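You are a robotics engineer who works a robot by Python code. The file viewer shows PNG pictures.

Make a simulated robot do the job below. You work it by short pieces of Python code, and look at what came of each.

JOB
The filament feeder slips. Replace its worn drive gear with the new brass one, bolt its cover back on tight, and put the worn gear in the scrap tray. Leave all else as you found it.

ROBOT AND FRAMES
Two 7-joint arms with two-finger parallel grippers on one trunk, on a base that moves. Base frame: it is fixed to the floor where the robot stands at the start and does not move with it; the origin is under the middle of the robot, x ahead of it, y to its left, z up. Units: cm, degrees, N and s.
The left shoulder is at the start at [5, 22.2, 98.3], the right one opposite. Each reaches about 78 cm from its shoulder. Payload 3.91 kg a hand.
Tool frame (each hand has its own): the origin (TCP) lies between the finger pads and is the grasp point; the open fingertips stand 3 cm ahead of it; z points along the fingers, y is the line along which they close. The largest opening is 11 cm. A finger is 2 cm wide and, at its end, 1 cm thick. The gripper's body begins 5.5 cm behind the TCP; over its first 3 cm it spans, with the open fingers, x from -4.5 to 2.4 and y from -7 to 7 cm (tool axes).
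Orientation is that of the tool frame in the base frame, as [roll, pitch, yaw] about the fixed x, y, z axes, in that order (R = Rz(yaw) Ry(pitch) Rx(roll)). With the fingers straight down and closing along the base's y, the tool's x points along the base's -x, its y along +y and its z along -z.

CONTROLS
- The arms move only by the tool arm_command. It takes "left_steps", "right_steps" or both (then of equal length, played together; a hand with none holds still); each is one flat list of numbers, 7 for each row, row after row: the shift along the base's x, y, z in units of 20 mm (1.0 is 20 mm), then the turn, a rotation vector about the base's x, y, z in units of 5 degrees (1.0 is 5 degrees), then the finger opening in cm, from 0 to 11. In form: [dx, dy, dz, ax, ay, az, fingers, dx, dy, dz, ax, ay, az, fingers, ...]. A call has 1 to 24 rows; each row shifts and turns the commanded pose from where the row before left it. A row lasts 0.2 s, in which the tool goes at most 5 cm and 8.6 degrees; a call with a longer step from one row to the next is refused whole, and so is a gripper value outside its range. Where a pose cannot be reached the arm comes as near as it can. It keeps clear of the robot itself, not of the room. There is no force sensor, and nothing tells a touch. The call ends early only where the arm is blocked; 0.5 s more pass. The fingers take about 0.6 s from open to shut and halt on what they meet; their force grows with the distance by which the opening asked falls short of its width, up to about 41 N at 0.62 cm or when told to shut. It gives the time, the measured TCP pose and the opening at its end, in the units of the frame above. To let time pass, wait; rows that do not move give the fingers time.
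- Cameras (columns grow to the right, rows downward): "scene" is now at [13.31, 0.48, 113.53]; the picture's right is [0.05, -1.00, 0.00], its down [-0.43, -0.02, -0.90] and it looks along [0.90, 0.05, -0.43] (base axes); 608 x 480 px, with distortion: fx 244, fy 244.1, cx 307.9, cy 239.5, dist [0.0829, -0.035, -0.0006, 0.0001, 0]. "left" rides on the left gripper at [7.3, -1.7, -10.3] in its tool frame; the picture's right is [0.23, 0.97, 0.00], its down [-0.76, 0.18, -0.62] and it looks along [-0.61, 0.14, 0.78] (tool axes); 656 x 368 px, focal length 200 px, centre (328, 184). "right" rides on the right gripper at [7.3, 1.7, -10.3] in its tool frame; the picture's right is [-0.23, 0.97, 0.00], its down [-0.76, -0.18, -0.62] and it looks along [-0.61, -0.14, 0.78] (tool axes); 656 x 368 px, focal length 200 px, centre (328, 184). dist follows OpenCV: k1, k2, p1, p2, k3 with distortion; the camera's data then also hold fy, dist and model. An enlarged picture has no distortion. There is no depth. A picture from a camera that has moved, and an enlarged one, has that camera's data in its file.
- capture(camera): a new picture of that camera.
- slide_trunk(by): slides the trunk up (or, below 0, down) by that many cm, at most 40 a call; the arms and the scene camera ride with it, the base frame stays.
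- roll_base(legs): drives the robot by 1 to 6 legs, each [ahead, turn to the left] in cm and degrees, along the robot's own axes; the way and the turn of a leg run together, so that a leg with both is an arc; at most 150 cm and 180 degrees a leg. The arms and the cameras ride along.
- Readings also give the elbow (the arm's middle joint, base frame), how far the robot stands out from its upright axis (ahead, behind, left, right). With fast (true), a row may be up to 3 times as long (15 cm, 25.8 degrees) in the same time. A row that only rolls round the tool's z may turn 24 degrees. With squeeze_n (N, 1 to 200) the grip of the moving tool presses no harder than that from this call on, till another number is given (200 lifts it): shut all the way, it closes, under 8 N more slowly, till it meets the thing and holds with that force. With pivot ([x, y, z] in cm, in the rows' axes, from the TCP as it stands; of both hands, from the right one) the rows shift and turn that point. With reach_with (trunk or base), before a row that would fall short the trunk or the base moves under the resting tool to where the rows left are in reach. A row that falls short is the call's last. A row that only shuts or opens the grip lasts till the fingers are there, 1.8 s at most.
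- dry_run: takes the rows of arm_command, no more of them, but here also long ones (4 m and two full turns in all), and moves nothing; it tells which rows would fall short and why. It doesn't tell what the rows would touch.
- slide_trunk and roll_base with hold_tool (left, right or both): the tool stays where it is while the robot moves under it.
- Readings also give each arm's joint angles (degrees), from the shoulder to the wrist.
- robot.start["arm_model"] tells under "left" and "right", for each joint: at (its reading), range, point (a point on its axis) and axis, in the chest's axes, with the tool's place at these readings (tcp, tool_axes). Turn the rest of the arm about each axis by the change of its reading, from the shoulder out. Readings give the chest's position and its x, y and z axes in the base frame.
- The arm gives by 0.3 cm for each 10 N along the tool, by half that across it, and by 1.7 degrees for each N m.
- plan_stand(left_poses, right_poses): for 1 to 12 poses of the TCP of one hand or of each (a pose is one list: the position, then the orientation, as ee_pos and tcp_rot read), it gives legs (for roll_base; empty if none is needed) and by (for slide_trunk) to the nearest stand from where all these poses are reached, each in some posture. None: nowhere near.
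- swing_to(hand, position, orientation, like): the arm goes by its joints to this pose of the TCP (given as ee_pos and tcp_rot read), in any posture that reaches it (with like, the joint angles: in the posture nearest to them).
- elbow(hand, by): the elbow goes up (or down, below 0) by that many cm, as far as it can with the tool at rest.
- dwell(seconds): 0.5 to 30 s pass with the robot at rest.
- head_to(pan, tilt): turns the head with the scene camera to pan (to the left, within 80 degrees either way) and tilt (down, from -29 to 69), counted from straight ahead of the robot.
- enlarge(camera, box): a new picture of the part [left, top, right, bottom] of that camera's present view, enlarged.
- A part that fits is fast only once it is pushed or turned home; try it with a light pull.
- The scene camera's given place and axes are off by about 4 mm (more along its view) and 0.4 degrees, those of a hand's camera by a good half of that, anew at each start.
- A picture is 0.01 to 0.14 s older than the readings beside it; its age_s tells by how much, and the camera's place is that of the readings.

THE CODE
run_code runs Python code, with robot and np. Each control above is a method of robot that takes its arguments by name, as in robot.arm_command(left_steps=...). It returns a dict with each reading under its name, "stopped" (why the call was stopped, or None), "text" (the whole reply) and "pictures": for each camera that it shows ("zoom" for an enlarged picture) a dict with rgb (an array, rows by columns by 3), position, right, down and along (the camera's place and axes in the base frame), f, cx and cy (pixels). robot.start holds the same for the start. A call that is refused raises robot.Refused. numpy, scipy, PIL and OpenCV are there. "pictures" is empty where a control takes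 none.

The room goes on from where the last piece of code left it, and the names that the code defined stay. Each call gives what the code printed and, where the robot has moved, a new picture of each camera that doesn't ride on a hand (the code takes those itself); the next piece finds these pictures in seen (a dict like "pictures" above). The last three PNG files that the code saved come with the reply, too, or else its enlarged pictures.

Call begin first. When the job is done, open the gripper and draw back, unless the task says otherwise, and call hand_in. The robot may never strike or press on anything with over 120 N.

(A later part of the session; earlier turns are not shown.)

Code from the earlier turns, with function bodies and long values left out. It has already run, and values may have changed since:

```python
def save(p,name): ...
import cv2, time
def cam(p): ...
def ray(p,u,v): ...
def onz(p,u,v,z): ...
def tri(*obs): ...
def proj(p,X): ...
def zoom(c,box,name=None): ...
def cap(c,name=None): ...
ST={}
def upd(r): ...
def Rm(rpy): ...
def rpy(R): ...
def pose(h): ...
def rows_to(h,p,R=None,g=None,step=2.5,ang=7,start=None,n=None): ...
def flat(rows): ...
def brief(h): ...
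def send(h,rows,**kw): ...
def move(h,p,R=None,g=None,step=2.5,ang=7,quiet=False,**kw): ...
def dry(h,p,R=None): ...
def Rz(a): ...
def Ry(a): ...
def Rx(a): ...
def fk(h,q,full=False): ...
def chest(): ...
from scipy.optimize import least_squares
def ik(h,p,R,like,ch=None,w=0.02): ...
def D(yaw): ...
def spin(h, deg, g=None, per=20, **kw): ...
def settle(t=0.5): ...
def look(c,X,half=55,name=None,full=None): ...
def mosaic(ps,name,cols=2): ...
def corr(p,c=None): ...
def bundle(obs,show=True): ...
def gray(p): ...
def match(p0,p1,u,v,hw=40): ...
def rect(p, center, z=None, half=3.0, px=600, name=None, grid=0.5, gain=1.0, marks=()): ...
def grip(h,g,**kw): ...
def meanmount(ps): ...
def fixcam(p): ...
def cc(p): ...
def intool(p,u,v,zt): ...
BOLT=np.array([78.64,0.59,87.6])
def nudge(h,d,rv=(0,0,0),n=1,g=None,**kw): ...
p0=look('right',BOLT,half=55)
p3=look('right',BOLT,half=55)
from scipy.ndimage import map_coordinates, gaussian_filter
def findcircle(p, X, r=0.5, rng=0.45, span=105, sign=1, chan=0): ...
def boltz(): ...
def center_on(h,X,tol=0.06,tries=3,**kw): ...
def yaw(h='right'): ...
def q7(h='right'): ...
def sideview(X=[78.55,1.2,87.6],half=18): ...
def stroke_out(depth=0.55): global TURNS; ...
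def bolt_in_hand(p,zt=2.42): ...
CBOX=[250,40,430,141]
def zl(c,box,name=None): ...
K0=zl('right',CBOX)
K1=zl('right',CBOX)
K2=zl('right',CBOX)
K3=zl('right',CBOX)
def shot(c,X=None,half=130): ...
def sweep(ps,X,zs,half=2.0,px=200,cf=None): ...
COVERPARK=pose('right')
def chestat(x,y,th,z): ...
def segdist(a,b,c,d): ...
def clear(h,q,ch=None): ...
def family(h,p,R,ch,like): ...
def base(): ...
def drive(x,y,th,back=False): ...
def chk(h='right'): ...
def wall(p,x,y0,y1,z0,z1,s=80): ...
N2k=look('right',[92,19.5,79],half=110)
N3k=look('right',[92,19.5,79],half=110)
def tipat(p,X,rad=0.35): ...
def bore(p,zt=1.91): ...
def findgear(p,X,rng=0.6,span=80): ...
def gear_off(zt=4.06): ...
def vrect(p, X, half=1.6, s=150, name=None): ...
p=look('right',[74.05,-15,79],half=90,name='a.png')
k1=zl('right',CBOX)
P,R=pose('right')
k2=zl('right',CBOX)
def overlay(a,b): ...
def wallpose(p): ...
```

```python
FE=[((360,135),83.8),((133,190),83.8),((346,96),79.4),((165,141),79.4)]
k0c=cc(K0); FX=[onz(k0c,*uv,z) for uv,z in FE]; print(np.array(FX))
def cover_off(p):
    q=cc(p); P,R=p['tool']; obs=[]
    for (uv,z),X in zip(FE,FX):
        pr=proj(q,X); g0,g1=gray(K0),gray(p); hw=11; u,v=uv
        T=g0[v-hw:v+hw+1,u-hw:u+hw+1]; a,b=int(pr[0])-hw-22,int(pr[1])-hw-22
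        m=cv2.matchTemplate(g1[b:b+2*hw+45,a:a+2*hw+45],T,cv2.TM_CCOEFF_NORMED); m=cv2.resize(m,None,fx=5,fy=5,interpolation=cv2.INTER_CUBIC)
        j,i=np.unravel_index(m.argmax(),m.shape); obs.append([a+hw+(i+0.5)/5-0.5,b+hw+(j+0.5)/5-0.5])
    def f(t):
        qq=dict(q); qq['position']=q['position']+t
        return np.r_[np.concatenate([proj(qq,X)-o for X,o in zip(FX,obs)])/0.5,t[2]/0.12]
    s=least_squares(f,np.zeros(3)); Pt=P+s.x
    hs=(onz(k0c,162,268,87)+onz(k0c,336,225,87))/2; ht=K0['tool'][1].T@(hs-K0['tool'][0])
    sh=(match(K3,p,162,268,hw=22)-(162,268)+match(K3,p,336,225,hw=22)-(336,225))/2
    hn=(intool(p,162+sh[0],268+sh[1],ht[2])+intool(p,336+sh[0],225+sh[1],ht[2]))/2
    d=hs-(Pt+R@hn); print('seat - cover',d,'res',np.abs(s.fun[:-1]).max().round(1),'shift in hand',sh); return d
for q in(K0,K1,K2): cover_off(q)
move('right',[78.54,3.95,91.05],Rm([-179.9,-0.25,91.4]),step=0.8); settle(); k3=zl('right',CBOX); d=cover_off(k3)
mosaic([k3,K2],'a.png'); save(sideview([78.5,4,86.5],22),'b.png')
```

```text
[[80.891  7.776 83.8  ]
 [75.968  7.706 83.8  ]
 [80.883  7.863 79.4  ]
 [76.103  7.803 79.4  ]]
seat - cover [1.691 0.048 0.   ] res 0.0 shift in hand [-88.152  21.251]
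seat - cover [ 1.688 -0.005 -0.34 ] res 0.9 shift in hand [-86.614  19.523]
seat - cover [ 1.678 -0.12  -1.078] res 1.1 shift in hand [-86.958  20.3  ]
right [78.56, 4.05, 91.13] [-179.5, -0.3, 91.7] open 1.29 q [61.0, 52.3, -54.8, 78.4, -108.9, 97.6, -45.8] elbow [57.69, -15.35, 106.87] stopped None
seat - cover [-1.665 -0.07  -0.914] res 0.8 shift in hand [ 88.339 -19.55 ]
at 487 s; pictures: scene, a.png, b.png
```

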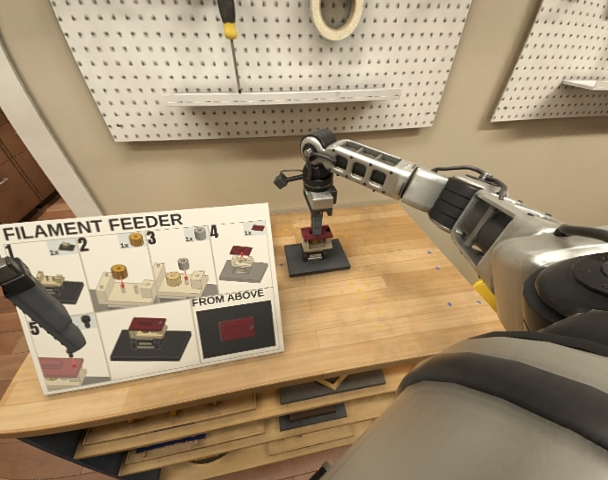

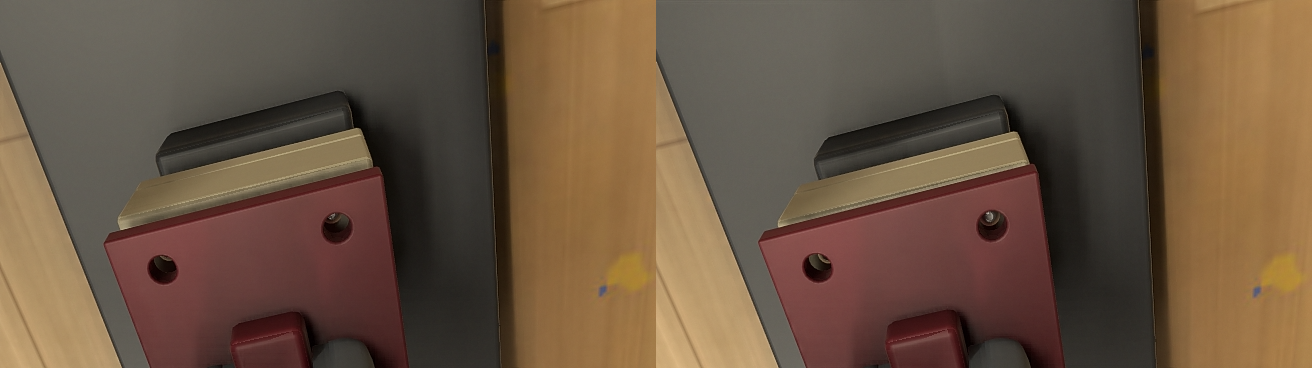

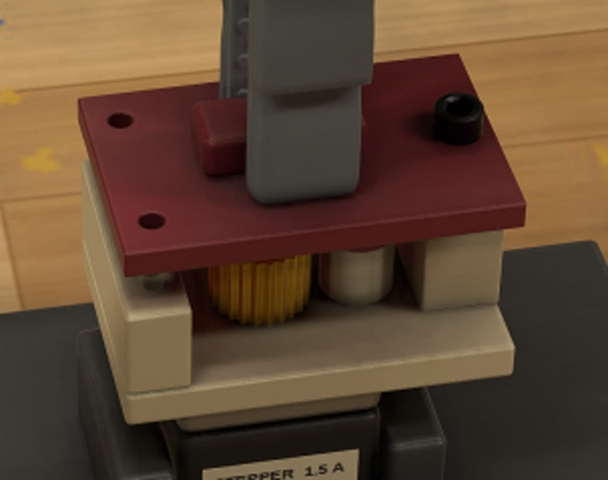

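```python
def lmatch(p0,p1,u,v,hw=12,sr=12):
    g0,g1=gray(p0),gray(p1); T=g0[v-hw:v+hw+1,u-hw:u+hw+1]; a,b=u-hw-sr,v-hw-sr
    m=cv2.matchTemplate(g1[b:b+2*hw+2*sr+1,a:a+2*hw+2*sr+1],T,cv2.TM_CCOEFF_NORMED); m=cv2.resize(m,None,fx=5,fy=5,interpolation=cv2.INTER_CUBIC)
    j,i=np.unravel_index(m.argmax(),m.shape); return np.array([(i+0.5)/5-0.5-sr,(j+0.5)/5-0.5-sr])
def cover_off(p):
    q=cc(p); P,R=p['tool']; obs=[]
    for (uv,z),X in zip(FE,FX):
        pr=proj(q,X); g0,g1=gray(K0),gray(p); hw=11; u,v=uv
        T=g0[v-hw:v+hw+1,u-hw:u+hw+1]; a,b=int(pr[0])-hw-22,int(pr[1])-hw-22
        m=cv2.matchTemplate(g1[b:b+2*hw+45,a:a+2*hw+45],T,cv2.TM_CCOEFF_NORMED); m=cv2.resize(m,None,fx=5,fy=5,interpolation=cv2.INTER_CUBIC)
        j,i=np.unravel_index(m.argmax(),m.shape); obs.append([a+hw+(i+0.5)/5-0.5,b+hw+(j+0.5)/5-0.5])
    def f(t):
        qq=dict(q); qq['position']=q['position']+t
        return np.r_[np.concatenate([proj(qq,X)-o for X,o in zip(FX,obs)])/0.5,t[2]/0.12]
    s=least_squares(f,np.zeros(3)); Pt=P+s.x
    hs=(onz(k0c,162,268,87)+onz(k0c,336,225,87))/2; ht=K0['tool'][1].T@(hs-K0['tool'][0])
    sh=(lmatch(K0,p,108,246,hw=9)+lmatch(K0,p,382,178,hw=8))/2
    hn=(intool(p,162+sh[0],268+sh[1],ht[2])+intool(p,336+sh[0],225+sh[1],ht[2]))/2
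    d=hs-(Pt+R@hn); print('seat - cover',d,'res',np.abs(s.fun[:-1]).max().round(1),'shift in hand',sh); return d
for q in(K0,K1,K2,k3): d=cover_off(q)
def crop(p,b=(90,140,410,300),k=3): return cv2.resize(p['rgb'][b[1]:b[3],b[0]:b[2]],None,fx=k,fy=k,interpolation=cv2.INTER_CUBIC)
nudge('right',[d[0],d[1]+0.03,d[2]+0.62],n=2); settle(); k4=zl('right',CBOX); d=cover_off(k4)
mosaic([crop(k4),crop(K1),crop(K0)],'a.png',cols=1)
```

```text
seat - cover [0. 0. 0.] res 0.0 shift in hand [0. 0.]
seat - cover [ 0.031 -0.029 -0.335] res 0.9 shift in hand [ 0.2 -0.1]
seat - cover [ 0.005 -0.153 -1.075] res 1.1 shift in hand [0.5 0. ]
seat - cover [-0.056 -0.001 -0.928] res 0.8 shift in hand [1.6 2.2]
seat - cover [-0.057 -0.016 -0.621] res 0.9 shift in hand [1.6 2.2]
at 488 s; pictures: scene, a.png
```

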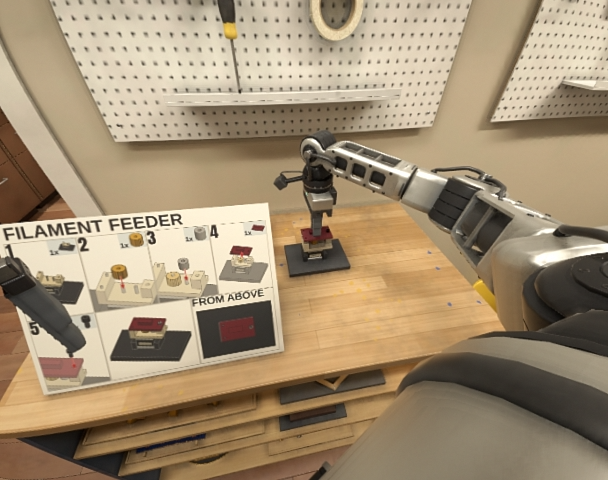

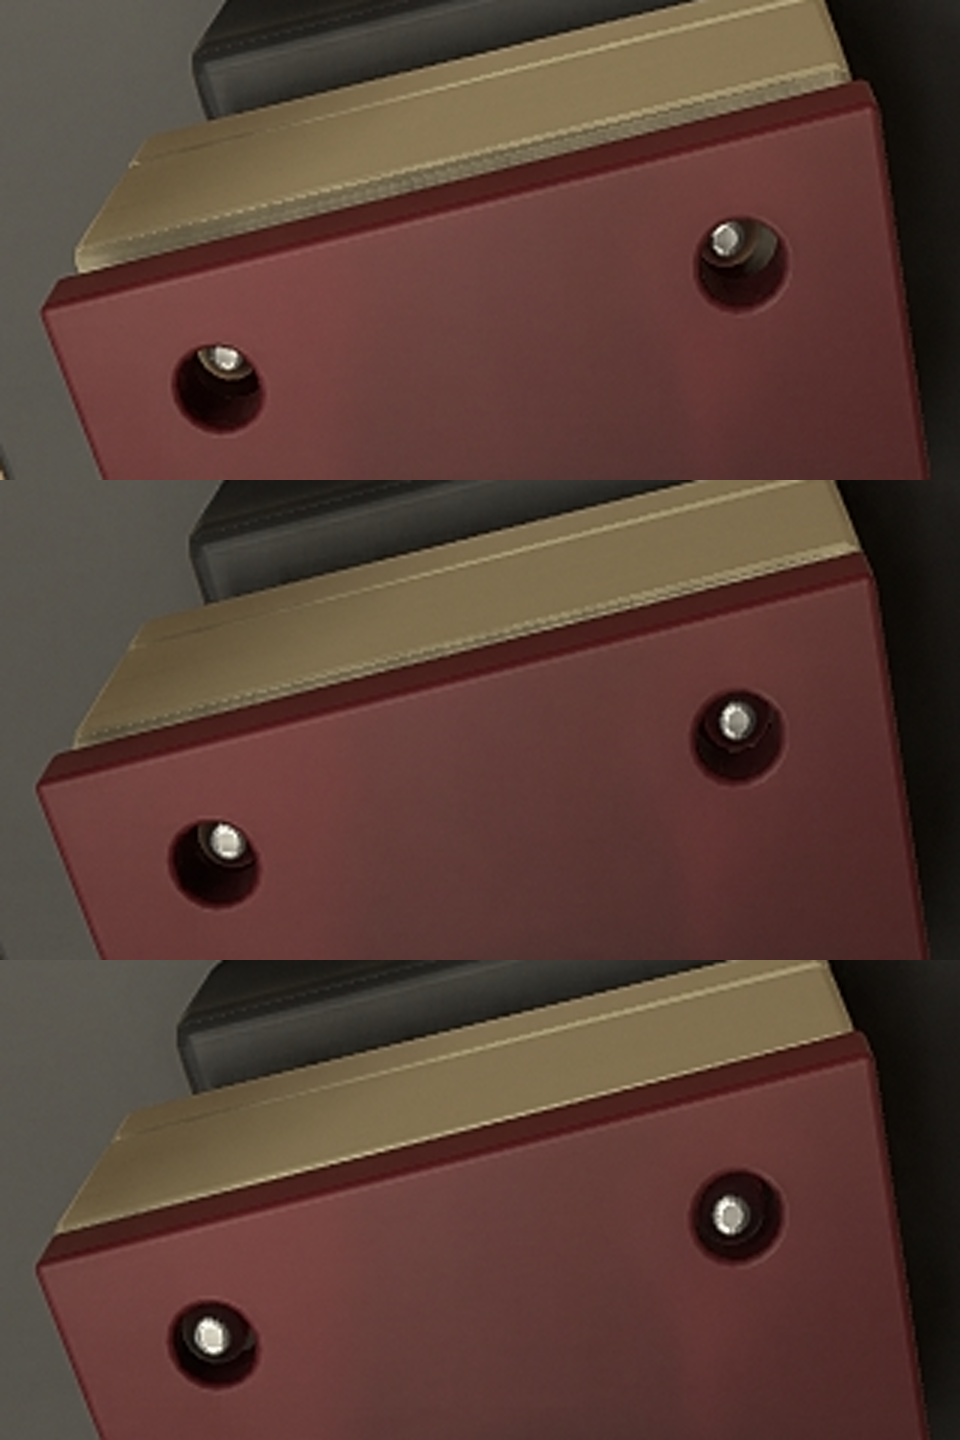

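```python
nudge('right',[-0.09,0,-0.1],n=1); settle(); k5=zl('right',CBOX); d=cover_off(k5)
assert np.linalg.norm(d[:2])<0.13
nudge('right',[0,0,-0.28],n=2); settle(); k6=zl('right',CBOX); d=cover_off(k6)
assert d[2]>-0.42
nudge('right',[0,0,d[2]-0.05],n=2); settle(); k7=zl('right',CBOX); d=cover_off(k7)
mosaic([crop(k5),crop(k6),crop(k7)],'a.png',cols=1); save(sideview([78.5,4,86.5],22),'b.png')
```

```text
seat - cover [ 0.051 -0.034 -0.51 ] res 1.2 shift in hand [1.4 2.4]
seat - cover [ 0.018  0.003 -0.196] res 1.2 shift in hand [1.4 2.4]
seat - cover [-0.007 -0.025  0.008] res 1.0 shift in hand [1.4 2.4]
at 492 s; pictures: scene, a.png, b.png
```

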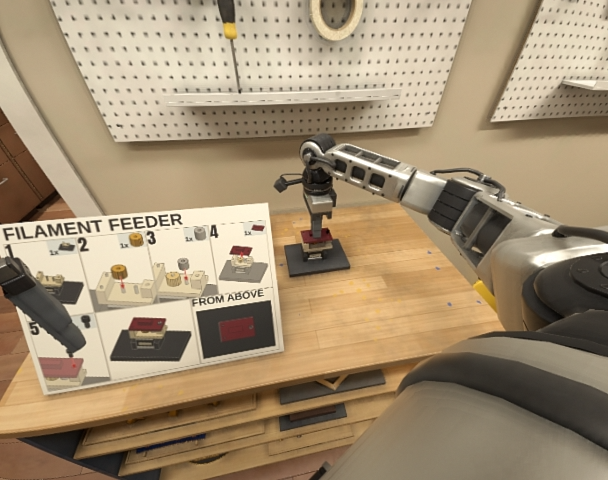

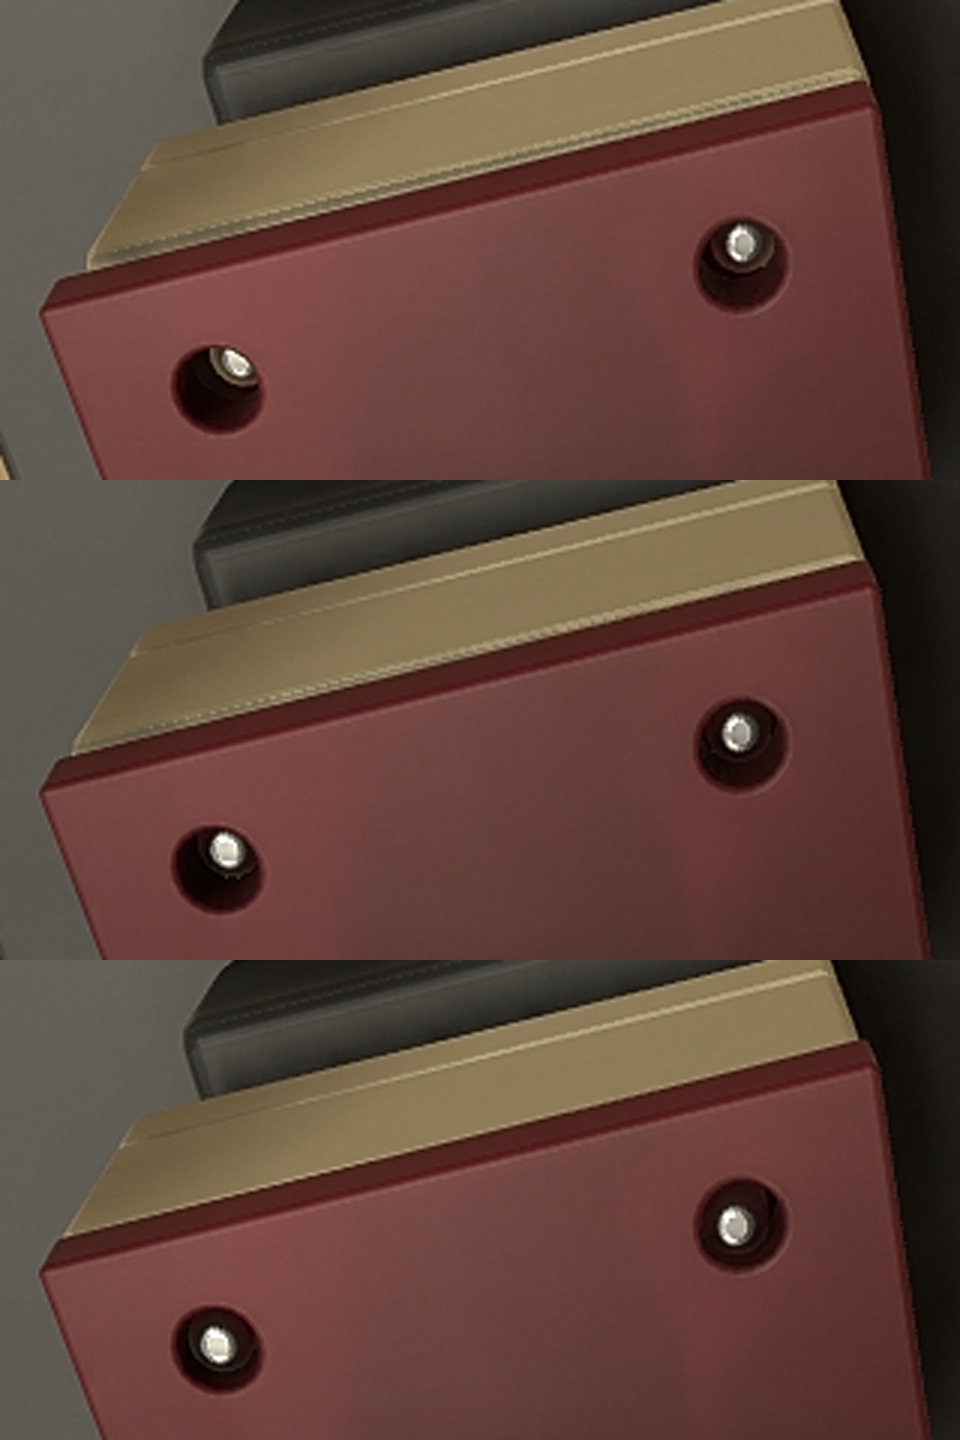

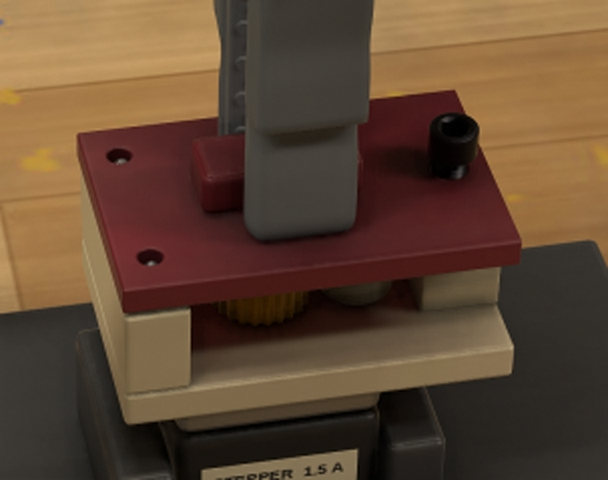

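```python
nudge('right',[0,0,-0.3],n=2); settle(); d=cover_off(zl('right',CBOX)); nudge('right',[0,0,0.33],n=2)
grip('right',2.6); nudge('right',[0,0,2.2],n=3); grip('right',1.5)
X=np.array([78.62,0.6,88.13])
move('right',[X[0],X[1],X[2]+3.6],D(90)); settle(); pA=look('right',X,half=55); cA,_=findcircle(pA,X)
spin('right',q7()+162,per=24)
p,c,d=center_on('right',X,tol=0.07); brief('right'); print(cA)
mosaic([rect(fixcam(q),X,half=1.2,px=480,gain=2.4,marks=[q['tool'][0]]) for q in (pA,p)],'a.png'); save(sideview(),'b.png')
```

```text
seat - cover [-0.005 -0.017  0.052] res 1.0 shift in hand [1.5 2.5]
right opening 2.57
right opening 1.47
right [78.43, 0.42, 91.68] [179.9, -0.2, 90.3] open 1.47 q [59.5, 57.8, -53.6, 81.0, -107.1, 96.8, -46.9] elbow [56.24, -17.98, 107.92] stopped None
  centre [78.52  0.68 88.13] 0.5 off [0.007 0.182]
  centre [78.59  0.65 88.13] 0.5 off [-0.053 -0.058]
  centre [78.5   0.56 88.13] 0.5 off [-0.043  0.072]
right [78.54, 0.48, 91.75] [179.9, 0.1, -155.0] open 1.47 q [64.1, 58.9, -60.8, 80.6, -103.9, 94.2, -161.0] elbow [56.67, -17.82, 109.09] stopped None
[78.6   0.64 88.13]
at 501 s; pictures: scene, a.png, b.png
```

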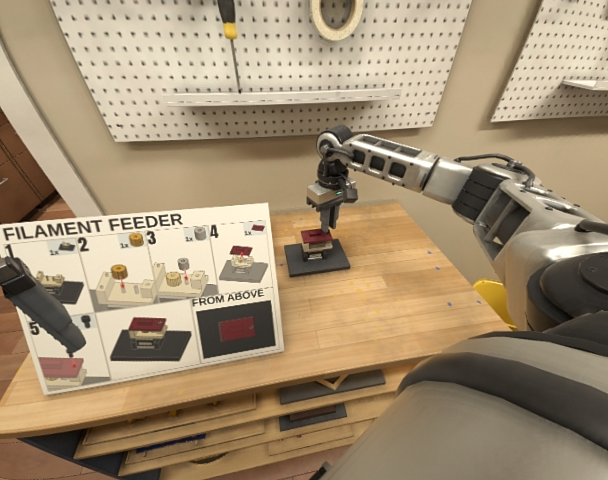

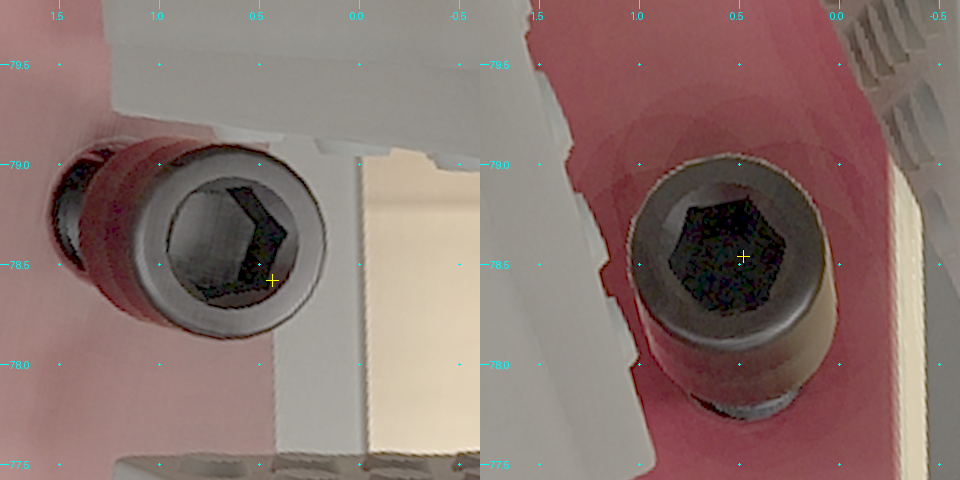

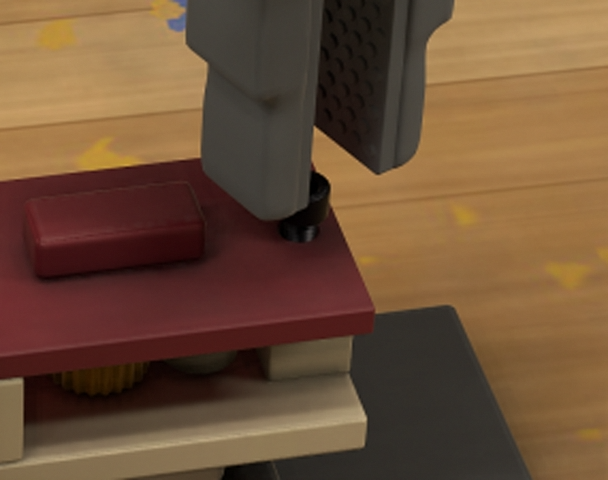

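```python
def hexangle(p,c,show=False):
    # hexagon's corners lie 0.9 mm under the top; use the far half, where the dark socket meets the chamfer
    q=fixcam(p); Xc=np.array([c[0],c[1],c[2]-0.04]); im=rect(q,Xc,half=0.5,px=200,grid=0).astype(np.float32).mean(-1); im=gaussian_filter(np.log(im+3),1.3)
    away=Xc[:2]-q['position'][:2]; a0=np.arctan2(away[1],away[0]); A=a0+np.radians(np.linspace(-100,100,101)); best=(-9,0)
    for th in np.arange(0,60,1.0):
        rr=1/np.cos(((A-np.radians(th))%(np.pi/3))-np.pi/6)
        for ap in(0.25,0.265):
            for dx in(-0.04,-0.02,0,0.02,0.04):
                for dy in(-0.04,-0.02,0,0.02,0.04):
                    f=lambda r:map_coordinates(im,[(0.5-dx-r*np.cos(A))*200,(0.5-dy-r*np.sin(A))*200],order=1)
                    s=(f(ap*rr+0.018)-f(ap*rr-0.018)).mean()
                    if s>best[0]: best=(s,th)
    return best[1],round(float(best[0]),2)
print(hexangle(p,c),hexangle(pA,cA),hexangle(p3,findcircle(p3,BOLT)[0]),hexangle(p0,BOLT+[0.05,0.08,0]) if False else '')
IN=0; TOP0=88.13; SIDE=[]; LOG=[]
def stroke_in(deg=324,depth=0.55,press=0.12,per=12):
    global IN
    X=np.array([78.6,0.6,max(87.6,TOP0-0.1*IN/360)])
    spin('right',q7()+162,per=24) if q7()>-155 else None
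    move('right',[X[0],X[1],X[2]+3.6],D(yaw()),quiet=True)
    p,c,d=center_on('right',X,tol=0.08); LOG.append((p,c)); print('  hex before',hexangle(p,c))
    tip=max(X[2]-depth,87.2)
    nudge('right',[0,0,tip+3-pose('right')[0][2]],n=2)
    grip('right',0,squeeze_n=200)
    if press: nudge('right',[0,0,-press])
    spin('right',-deg,per=per); IN+=deg
    brief('right')
    grip('right',1.45); nudge('right',[0,0,2.3],n=2); settle(); SIDE.append(sideview())
    X[2]=max(87.6,TOP0-0.1*IN/360); p=look('right',X,half=55); c,_=findcircle(p,X); print('  hex after',hexangle(p,c),'IN',IN)
    return p,c
p,c=stroke_in()
mosaic(SIDE,'a.png',cols=1); rect(fixcam(p),c,half=1.2,px=480,gain=2.4,name='b.png');
```

```text
(np.float64(31.0), 0.73) (np.float64(40.0), 1.11) (np.float64(55.0), 0.75) 
  centre [78.59  0.63 88.13] 0.5 off [-0.062 -0.119]
  centre [78.43  0.66 88.13] 0.5 off [-0.072  0.051]
  centre [78.62  0.59 88.13] 0.5 off [0.129 0.021]
  hex before (np.float64(44.0), 0.66)
right opening 0.74
right [78.43, 0.64, 91.01] [-179.1, -0.2, -118.9] open 0.73 q [49.1, 51.7, -36.6, 81.0, -118.4, 103.4, 159.3] elbow [56.01, -16.14, 103.78] stopped None
right opening 1.48
  hex after (np.float64(58.0), 1.2) IN 324
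at 514 s; pictures: scene, a.png, b.png
```

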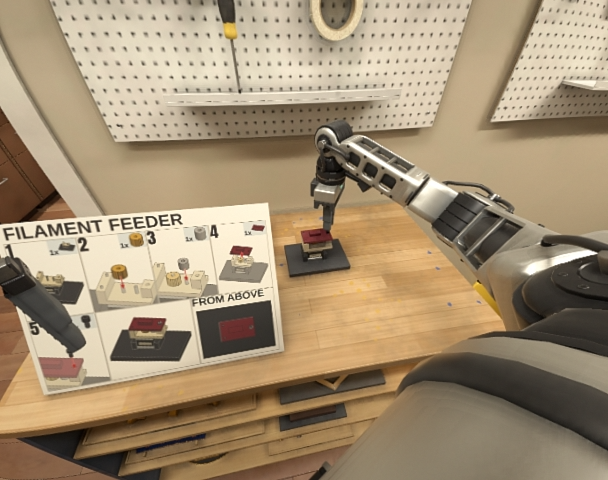

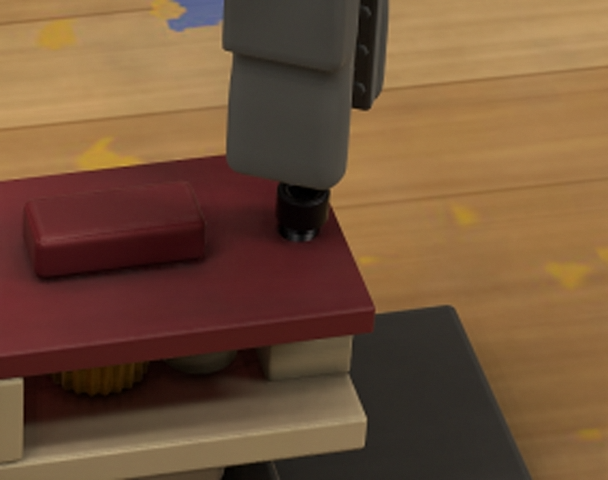

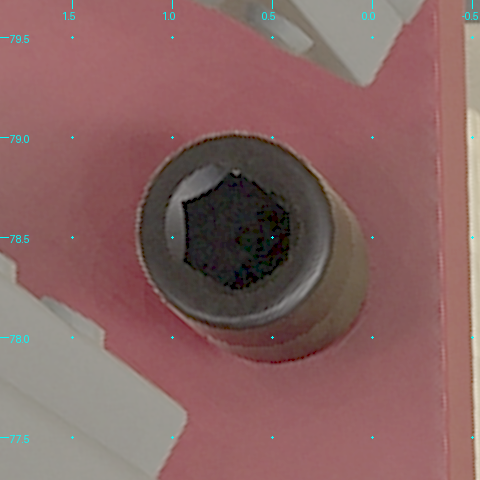

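```python
nudge('right',[0,0,1.0]); spin('right',120,per=24); upd(robot.elbow(hand='right',by=8)); brief('right')
IN=300; SIDE=SIDE[-1:]
def stroke_in(deg=270,depth=0.55,press=0.08,per=12):
    global IN
    X=np.array([78.6,0.6,max(87.6,TOP0-0.1*IN/360)])
    a=(181.5-yaw())%360
    if a<350 and a>3: spin('right',a,per=24)
    move('right',[X[0],X[1],X[2]+3.6],D(181.5),quiet=True,g=1.35)
    p,c,d=center_on('right',X,tol=0.08); LOG.append((p,c))
    tip=max(X[2]-depth,87.2)
    nudge('right',[0,0,tip+3-pose('right')[0][2]],n=2); z=pose('right')[0][2]
    print('  down to',z,'aim',tip+3); assert z<tip+3.3
    grip('right',0,squeeze_n=200)
    if press: nudge('right',[0,0,-press])
    spin('right',-deg,per=per); IN+=deg
    brief('right')
    grip('right',1.5); nudge('right',[0,0,2.3],n=2); settle(); SIDE.append(sideview())
    X[2]=max(87.6,TOP0-0.1*IN/360); p=look('right',X,half=55); c,_=findcircle(p,X); print('  hex after',hexangle(p,c),'IN',IN)
    return p,c
res=[stroke_in() for i in range(2)]
mosaic(SIDE,'a.png',cols=3); mosaic([rect(fixcam(p),c,half=0.8,px=400,gain=2.4,grid=0) for p,c in res],'b.png')
```

```text
right [78.47, 0.78, 93.79] [179.2, 0.0, 1.1] open 1.47 q [90.1, 61.4, -95.4, 81.5, -89.8, 85.1, 45.2] elbow [56.97, -18.53, 115.65] stopped None
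  centre [78.49   0.64  88.047] 0.5 off [-0.046  0.083]
  centre [78.53   0.77  88.047] 0.5 off [-0.096 -0.006]
  centre [78.55   0.78  88.047] 0.5 off [0.004 0.094]
  down to 90.42 aim 90.49666666666667
right opening 0.81
right [78.62, 0.51, 90.38] [-179.6, -0.2, -88.8] open 0.81 q [83.8, 61.1, -93.5, 80.2, -91.8, 80.5, 134.4] elbow [57.24, -18.37, 114.44] stopped None
right opening 1.55
  hex after (np.float64(32.0), 1.14) IN 570
  centre [78.5    0.57  87.972] 0.5 off [-0.126 -0.015]
  centre [78.49   0.62  87.972] 0.5 off [ 0.024 -0.025]
  down to 90.59 aim 90.42166666666667
right opening 0.85
right [78.66, 0.65, 90.5] [-179.7, -0.8, -89.3] open 0.85 q [83.5, 61.0, -91.4, 80.4, -92.6, 82.7, 135.2] elbow [57.24, -17.86, 113.57] stopped None
right opening 1.51
  hex after (np.float64(6.0), 1.41) IN 840
at 545 s; pictures: scene, a.png, b.png
```

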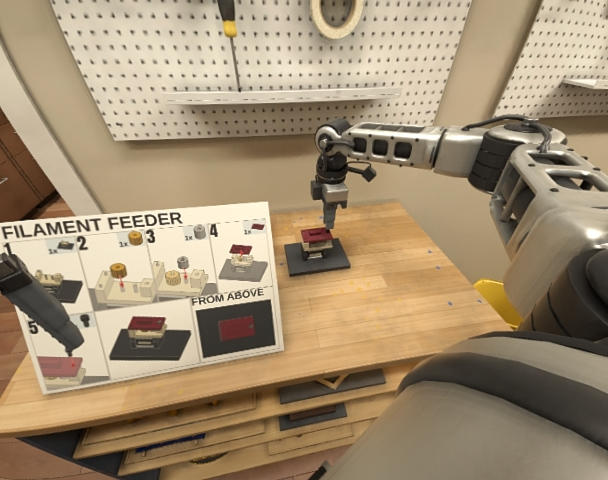

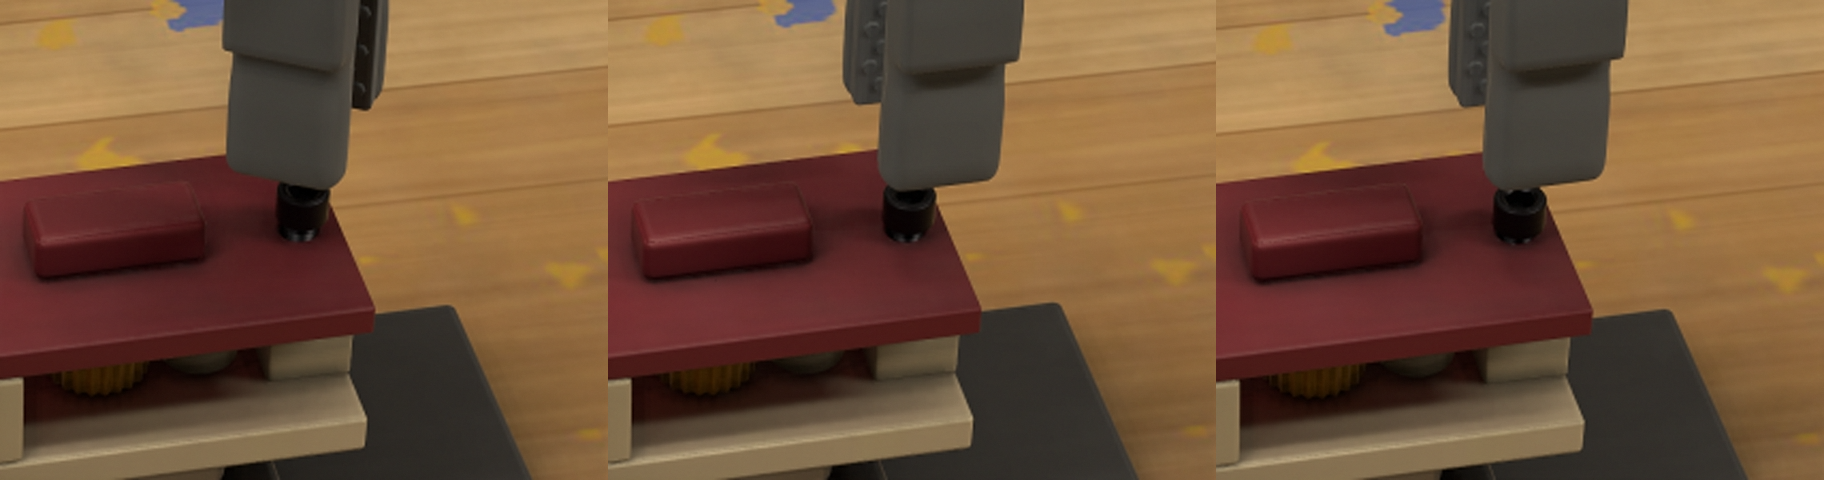

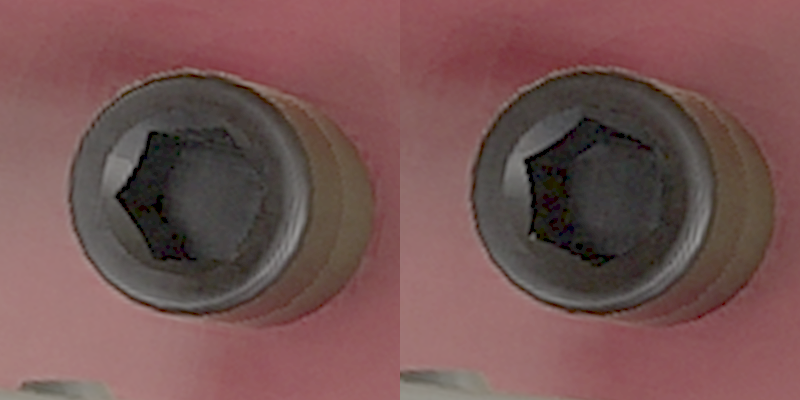

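```python
SIDE=[]
res=[stroke_in() for i in range(3)]
mosaic(SIDE,'a.png',cols=3); mosaic([rect(fixcam(p),c,half=0.9,px=400,gain=2.4,grid=0) for p,c in res],'b.png',cols=3)
```

```text
centre [78.63   0.67  87.897] 0.5 off [-0.077  0.143]
  centre [78.44   0.94  87.897] 0.47 off [-0.117 -0.068]
  centre [78.6    0.66  87.897] 0.5 off [0.083 0.012]
  down to 90.22 aim 90.34666666666666
right opening 0.82
right [78.61, 0.46, 90.34] [-179.7, -0.8, -89.2] open 0.82 q [76.7, 60.7, -82.5, 80.2, -96.4, 85.3, 134.7] elbow [56.85, -18.32, 111.88] stopped None
right opening 1.55
  hex after (np.float64(33.0), 1.19) IN 1110
  centre [78.55   0.61  87.822] 0.44 off [-0.075  0.164]
  centre [78.58   0.68  87.822] 0.49 off [-0.075  0.034]
  centre [78.48   0.67  87.822] 0.44 off [ 0.016 -0.045]
  down to 90.44 aim 90.27166666666666
right opening 0.87
right [78.57, 0.59, 90.38] [-179.0, 0.2, -88.9] open 0.87 q [74.4, 61.3, -79.8, 81.1, -97.5, 84.5, 134.6] elbow [56.6, -18.64, 112.27] stopped None
right opening 1.45
  hex after (np.float64(10.0), 1.46) IN 1380
  centre [78.57   0.64  87.747] 0.41 off [-0.11  -0.058]
  centre [78.55   0.65  87.747] 0.46 off [0.06  0.023]
  down to 90.13 aim 90.2
right opening 0.85
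right [78.59, 0.57, 90.21] [-179.9, -0.1, -88.5] open 0.85 q [70.1, 60.1, -73.0, 79.9, -99.8, 88.0, 133.2] elbow [57.07, -18.25, 110.82] stopped None
right opening 1.55
  hex after (np.float64(38.0), 1.2) IN 1650
at 589 s; pictures: scene, a.png, b.png
```

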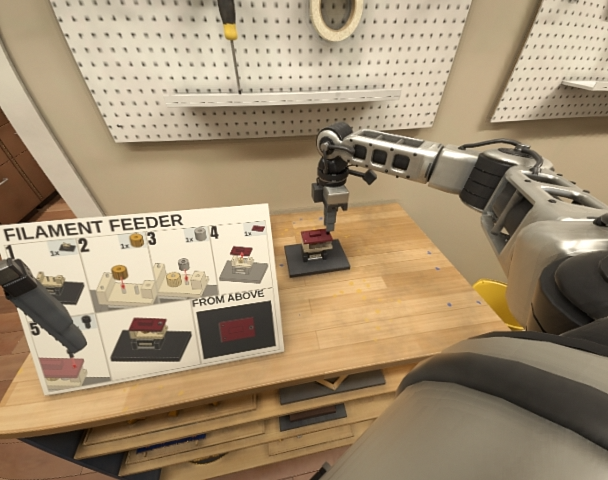

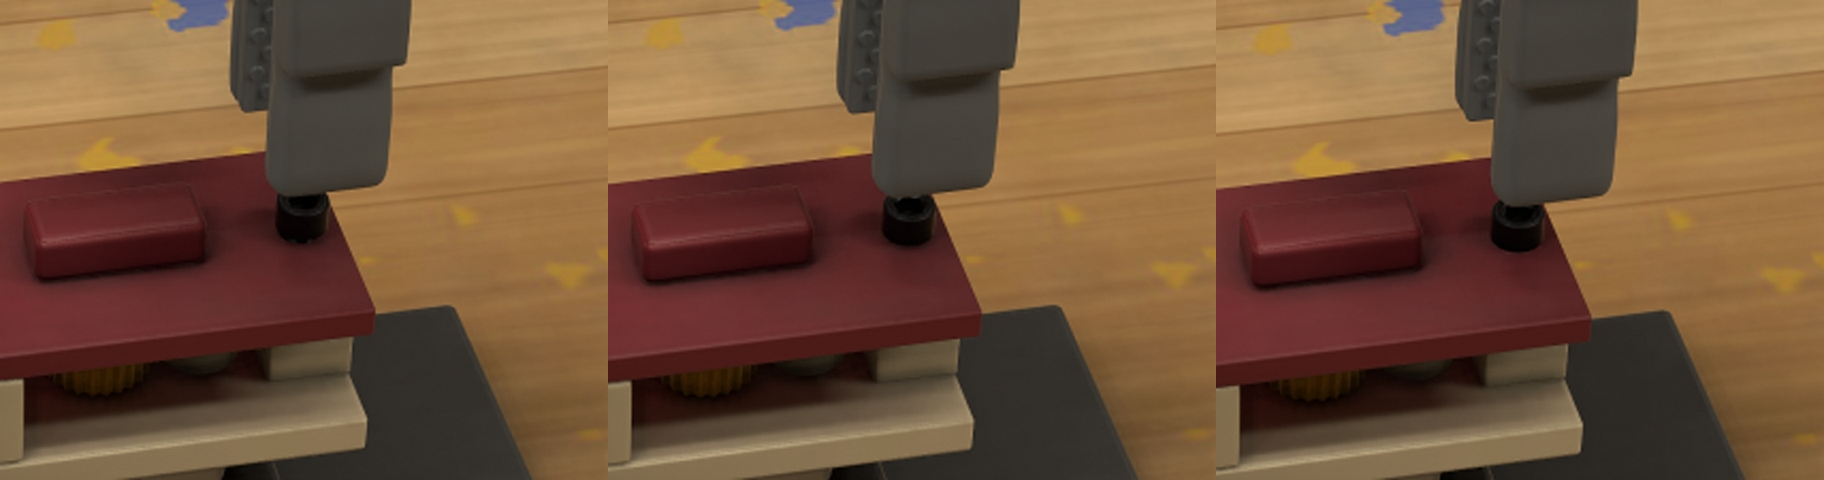

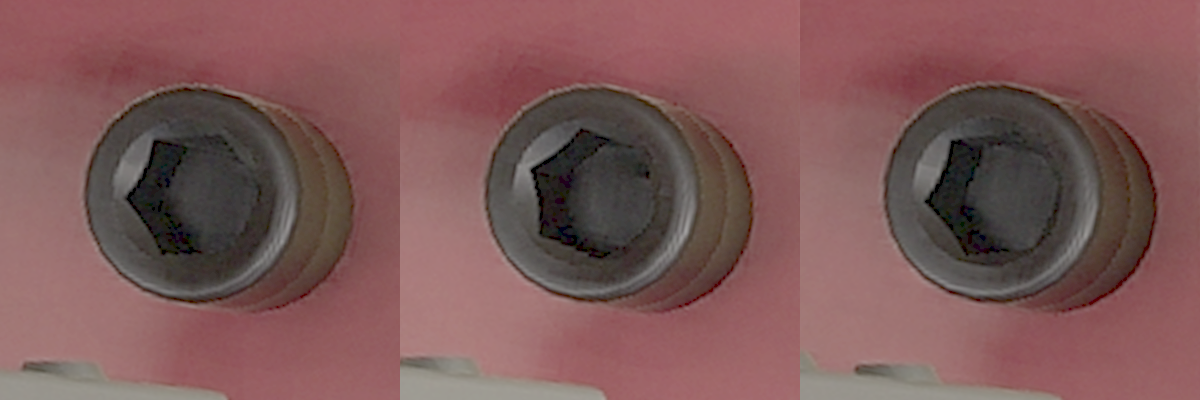

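```python
def toolrect(p,zt,half=0.7,px=280,gain=2.6):
    q=cc(p); P,R=p['tool']; t=dict(q); t['position']=R.T@(q['position']-P)
    F=np.diag([1,-1,-1.]); t['position']=F@t['position']
    for k in('right','down','along'): t[k]=F@R.T@q[k]
    return rect(t,[0,0,-zt],half=half,px=px,gain=gain,grid=0)
def grab_bolt(top=87.65,tip=87.15):
    X=np.array([78.6,0.6,top]); a=(181.5-yaw())%360
    if a<350 and a>3: spin('right',a,per=24)
    move('right',[X[0],X[1],X[2]+3.6],D(181.5),quiet=True,g=1.35)
    p,c,d=center_on('right',X,tol=0.08)
    nudge('right',[0,0,tip+3-pose('right')[0][2]],n=2); z=pose('right')[0][2]
    print('  down to',z); assert z<tip+3.3
    grip('right',0,squeeze_n=200)
grab_bolt()
ims=[]
for k in range(7):
    if k: spin('right',-45,per=9)
    settle(); p=look('right',[78.6,0.6,87.6],half=55); ims.append(toolrect(p,pose('right')[0][2]-87.62)); print(ST['right_ee_pos'],ST['right_tcp_rot'],ST['right_opening'])
mosaic(ims,'a.png',cols=4); save(sideview([78.5,3,85],35),'b.png')
```

```text
centre [78.52  0.75 87.65] 0.41 off [-0.136  0.173]
  centre [78.47  0.7  87.65] 0.43 off [-0.016 -0.013]
  down to 90.18
right opening 0.87
[78.46, 0.62, 90.21] [-179.7, -0.1, -178.5] 0.87
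[78.48, 0.71, 90.18] [-179.7, 0.0, 136.2] 0.87
[78.53, 0.74, 90.16] [-180.0, 0.3, 91.3] 0.85
[78.6, 0.68, 90.21] [179.9, 0.1, 46.2] 0.84
[78.58, 0.69, 90.19] [179.8, 0.0, 1.1] 0.86
[78.58, 0.74, 90.18] [179.9, 0.1, -43.6] 0.86
[78.54, 0.72, 90.23] [180.0, -0.1, -88.8] 0.87
at 607 s; pictures: scene, a.png, b.png
```

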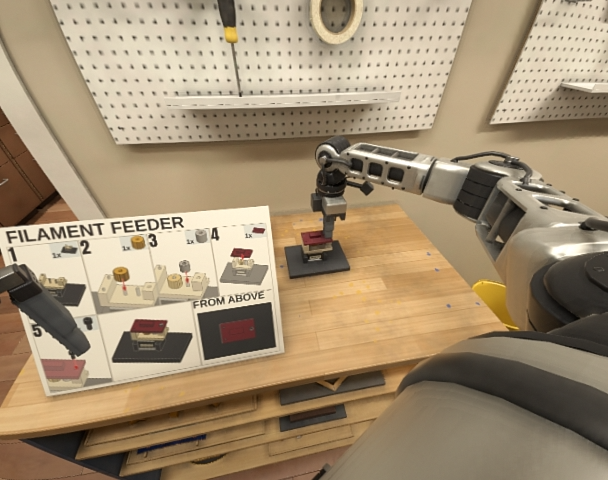

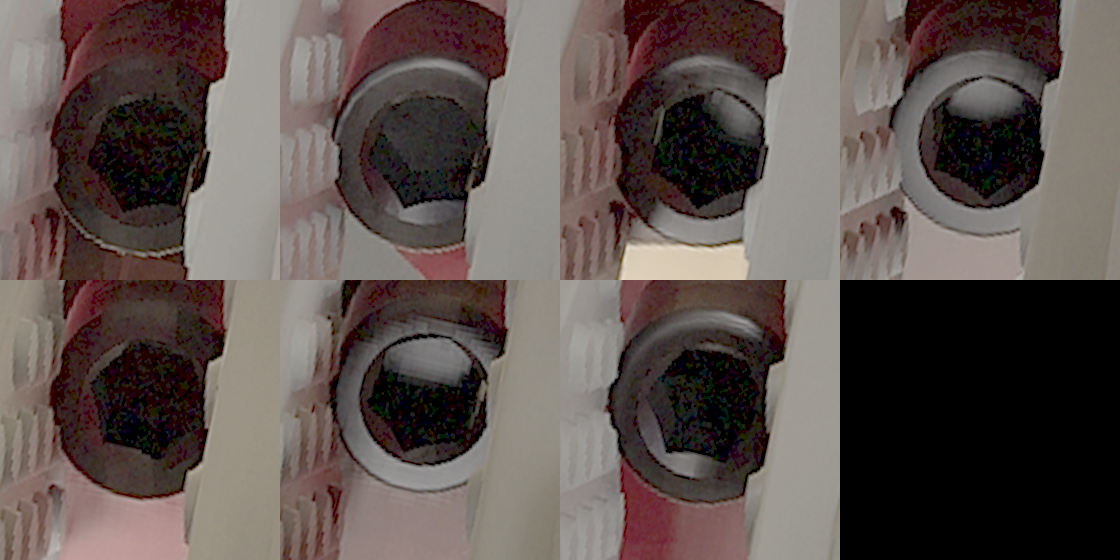

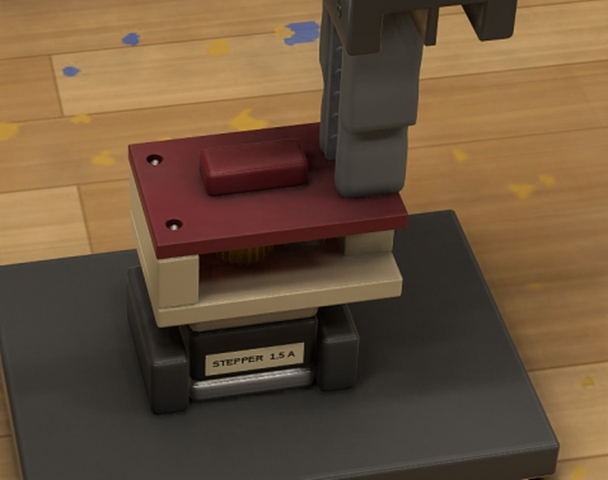

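```python
grip('right',1.6); nudge('right',[0,0,1.5],n=2); settle()
X=np.array([78.6,0.6,87.6]); pF=look('right',X,half=55); cF,_=findcircle(pF,X); print(hexangle(pF,cF),cF)
rect(fixcam(pF),cF,half=0.9,px=500,gain=2.4,grid=0,name='a.png')
mosaic([rect(fixcam(q),[92.5,19,79.05],half=6.5,px=650,grid=1,gain=1.2) for q in(N2k,N3k)],'b.png')
```

```text
right opening 1.53
(np.float64(52.0), 1.25) [78.5   0.53 87.6 ]
at 609 s; pictures: scene, a.png, b.png
```

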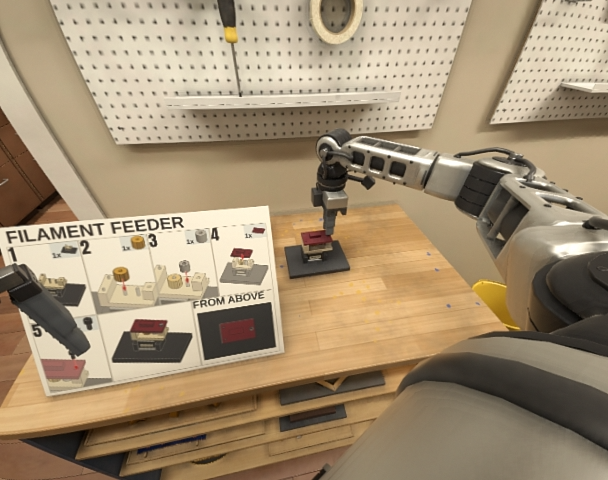

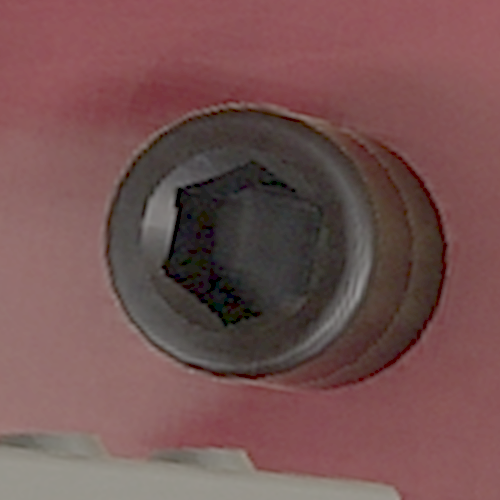

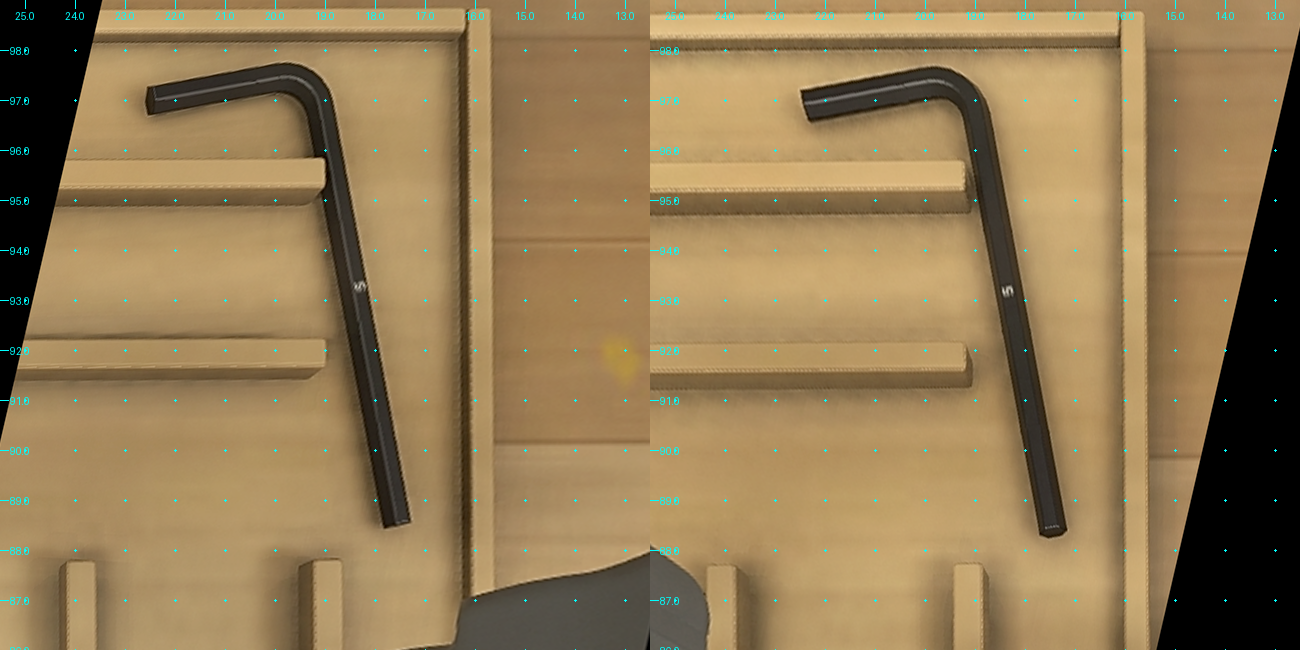

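```python
move('right',[76,-2,100],D(0))
for ch in(chestat(17.3,10,65,116),chestat(17.3,16,65,120),chestat(17.3,4,55,116),chestat(17.3,22,70,122),chestat(17.3,0,60,113)):
    for p in([90.6,17.9,81.6],):
        print(ch[0],p); family('right',p,D(190.8),ch,[90,80,-100,50,-80,70,-140])
```

```text
right [75.9, -1.96, 99.91] [180.0, -0.2, 0.1] open 1.59 q [75.9, 67.2, -64.7, 89.5, -95.8, 101.9, 46.6] elbow [55.2, -21.15, 112.9] stopped None
[ 17.3  10.  116. ] [90.6, 17.9, 81.6]
    [  96.   67. -145.   50.  -51.   56. -157.] elbow [ 69.   5. 116.] clear [14.9, 11.5, 22.4]
    [  91.   69. -135.   50.  -58.   58. -155.] elbow [ 69.   4. 115.] clear [14.9, 11.5, 22.4]
    [  83.   71. -120.   50.  -66.   61. -153.] elbow [ 69.   4. 114.] clear [14.9, 11.5, 22.4]
    [  74.   72. -105.   50.  -73.   64. -152.] elbow [ 69.   3. 113.] clear [14.8, 11.4, 22.4]
    [  65.   73.  -90.   50.  -80.   67. -151.] elbow [ 69.   2. 111.] clear [14.7, 11.3, 22.4]
    [  56.   72.  -75.   50.  -86.   70. -150.] elbow [ 69.   2. 110.] clear [14.6, 11.2, 22.4]
[ 17.3  16.  120. ] [90.6, 17.9, 81.6]
    [  88.   71. -145.   49.  -45.   50. -165.] elbow [ 69.   9. 118.] clear [14.7, 11.3, 22.4]
    [  83.   73. -135.   49.  -51.   52. -163.] elbow [ 69.   8. 117.] clear [14.5, 11.2, 22.4]
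    [  74.   75. -120.   49.  -59.   55. -161.] elbow [ 69.   7. 116.] clear [14.3, 11.0, 22.4]
    [  65.   76. -105.   49.  -66.   57. -159.] elbow [ 69.   7. 116.] clear [14.1, 10.7, 22.4]
    [  55.   76.  -90.   49.  -72.   59. -158.] elbow [ 68.   6. 115.] clear [13.8, 10.5, 22.4]
    [  45.   76.  -75.   49.  -78.   62. -157.] elbow [ 68.   5. 114.] clear [13.5, 10.3, 22.4]
[ 17.3   4.  116. ] [90.6, 17.9, 81.6]
[ 17.3  22.  122. ] [90.6, 17.9, 81.6]
    [  50.   85. -105.   49.  -49.   49. -172.] elbow [ 69.  12. 119.] clear [14.3, 10.9, 22.4]
    [  37.   85.  -90.   48.  -52.   50. -171.] elbow [ 69.  12. 118.] clear [14.0, 10.7, 22.4]
    [  25.   84.  -75.   48.  -55.   51. -170.] elbow [ 68.  11. 118.] clear [13.8, 10.5, 22.4]
[ 17.3   0.  113. ] [90.6, 17.9, 81.6]
    [  84.   39. -145.   18.  -33.   70. -160.] elbow [ 66.   5. 109.] clear [11.6, 8.4, 22.4]
    [  83.   40. -135.   18.  -43.   71. -159.] elbow [ 66.   4. 109.] clear [11.8, 8.6, 22.4]
    [  80.   41. -120.   18.  -57.   73. -158.] elbow [ 66.   4. 108.] clear [12.0, 8.8, 22.4]
    [  78.   42. -105.   18.  -70.   75. -157.] elbow [ 66.   4. 108.] clear [12.1, 8.9, 22.4]
    [  75.   42.  -90.   18.  -84.   77. -156.] elbow [ 66.   4. 107.] clear [12.2, 9.0, 22.4]
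    [  73.   42.  -75.   18.  -97.   79. -156.] elbow [ 66.   3. 106.] clear [12.2, 9.0, 22.4]
at 612 s; pictures: scene
```

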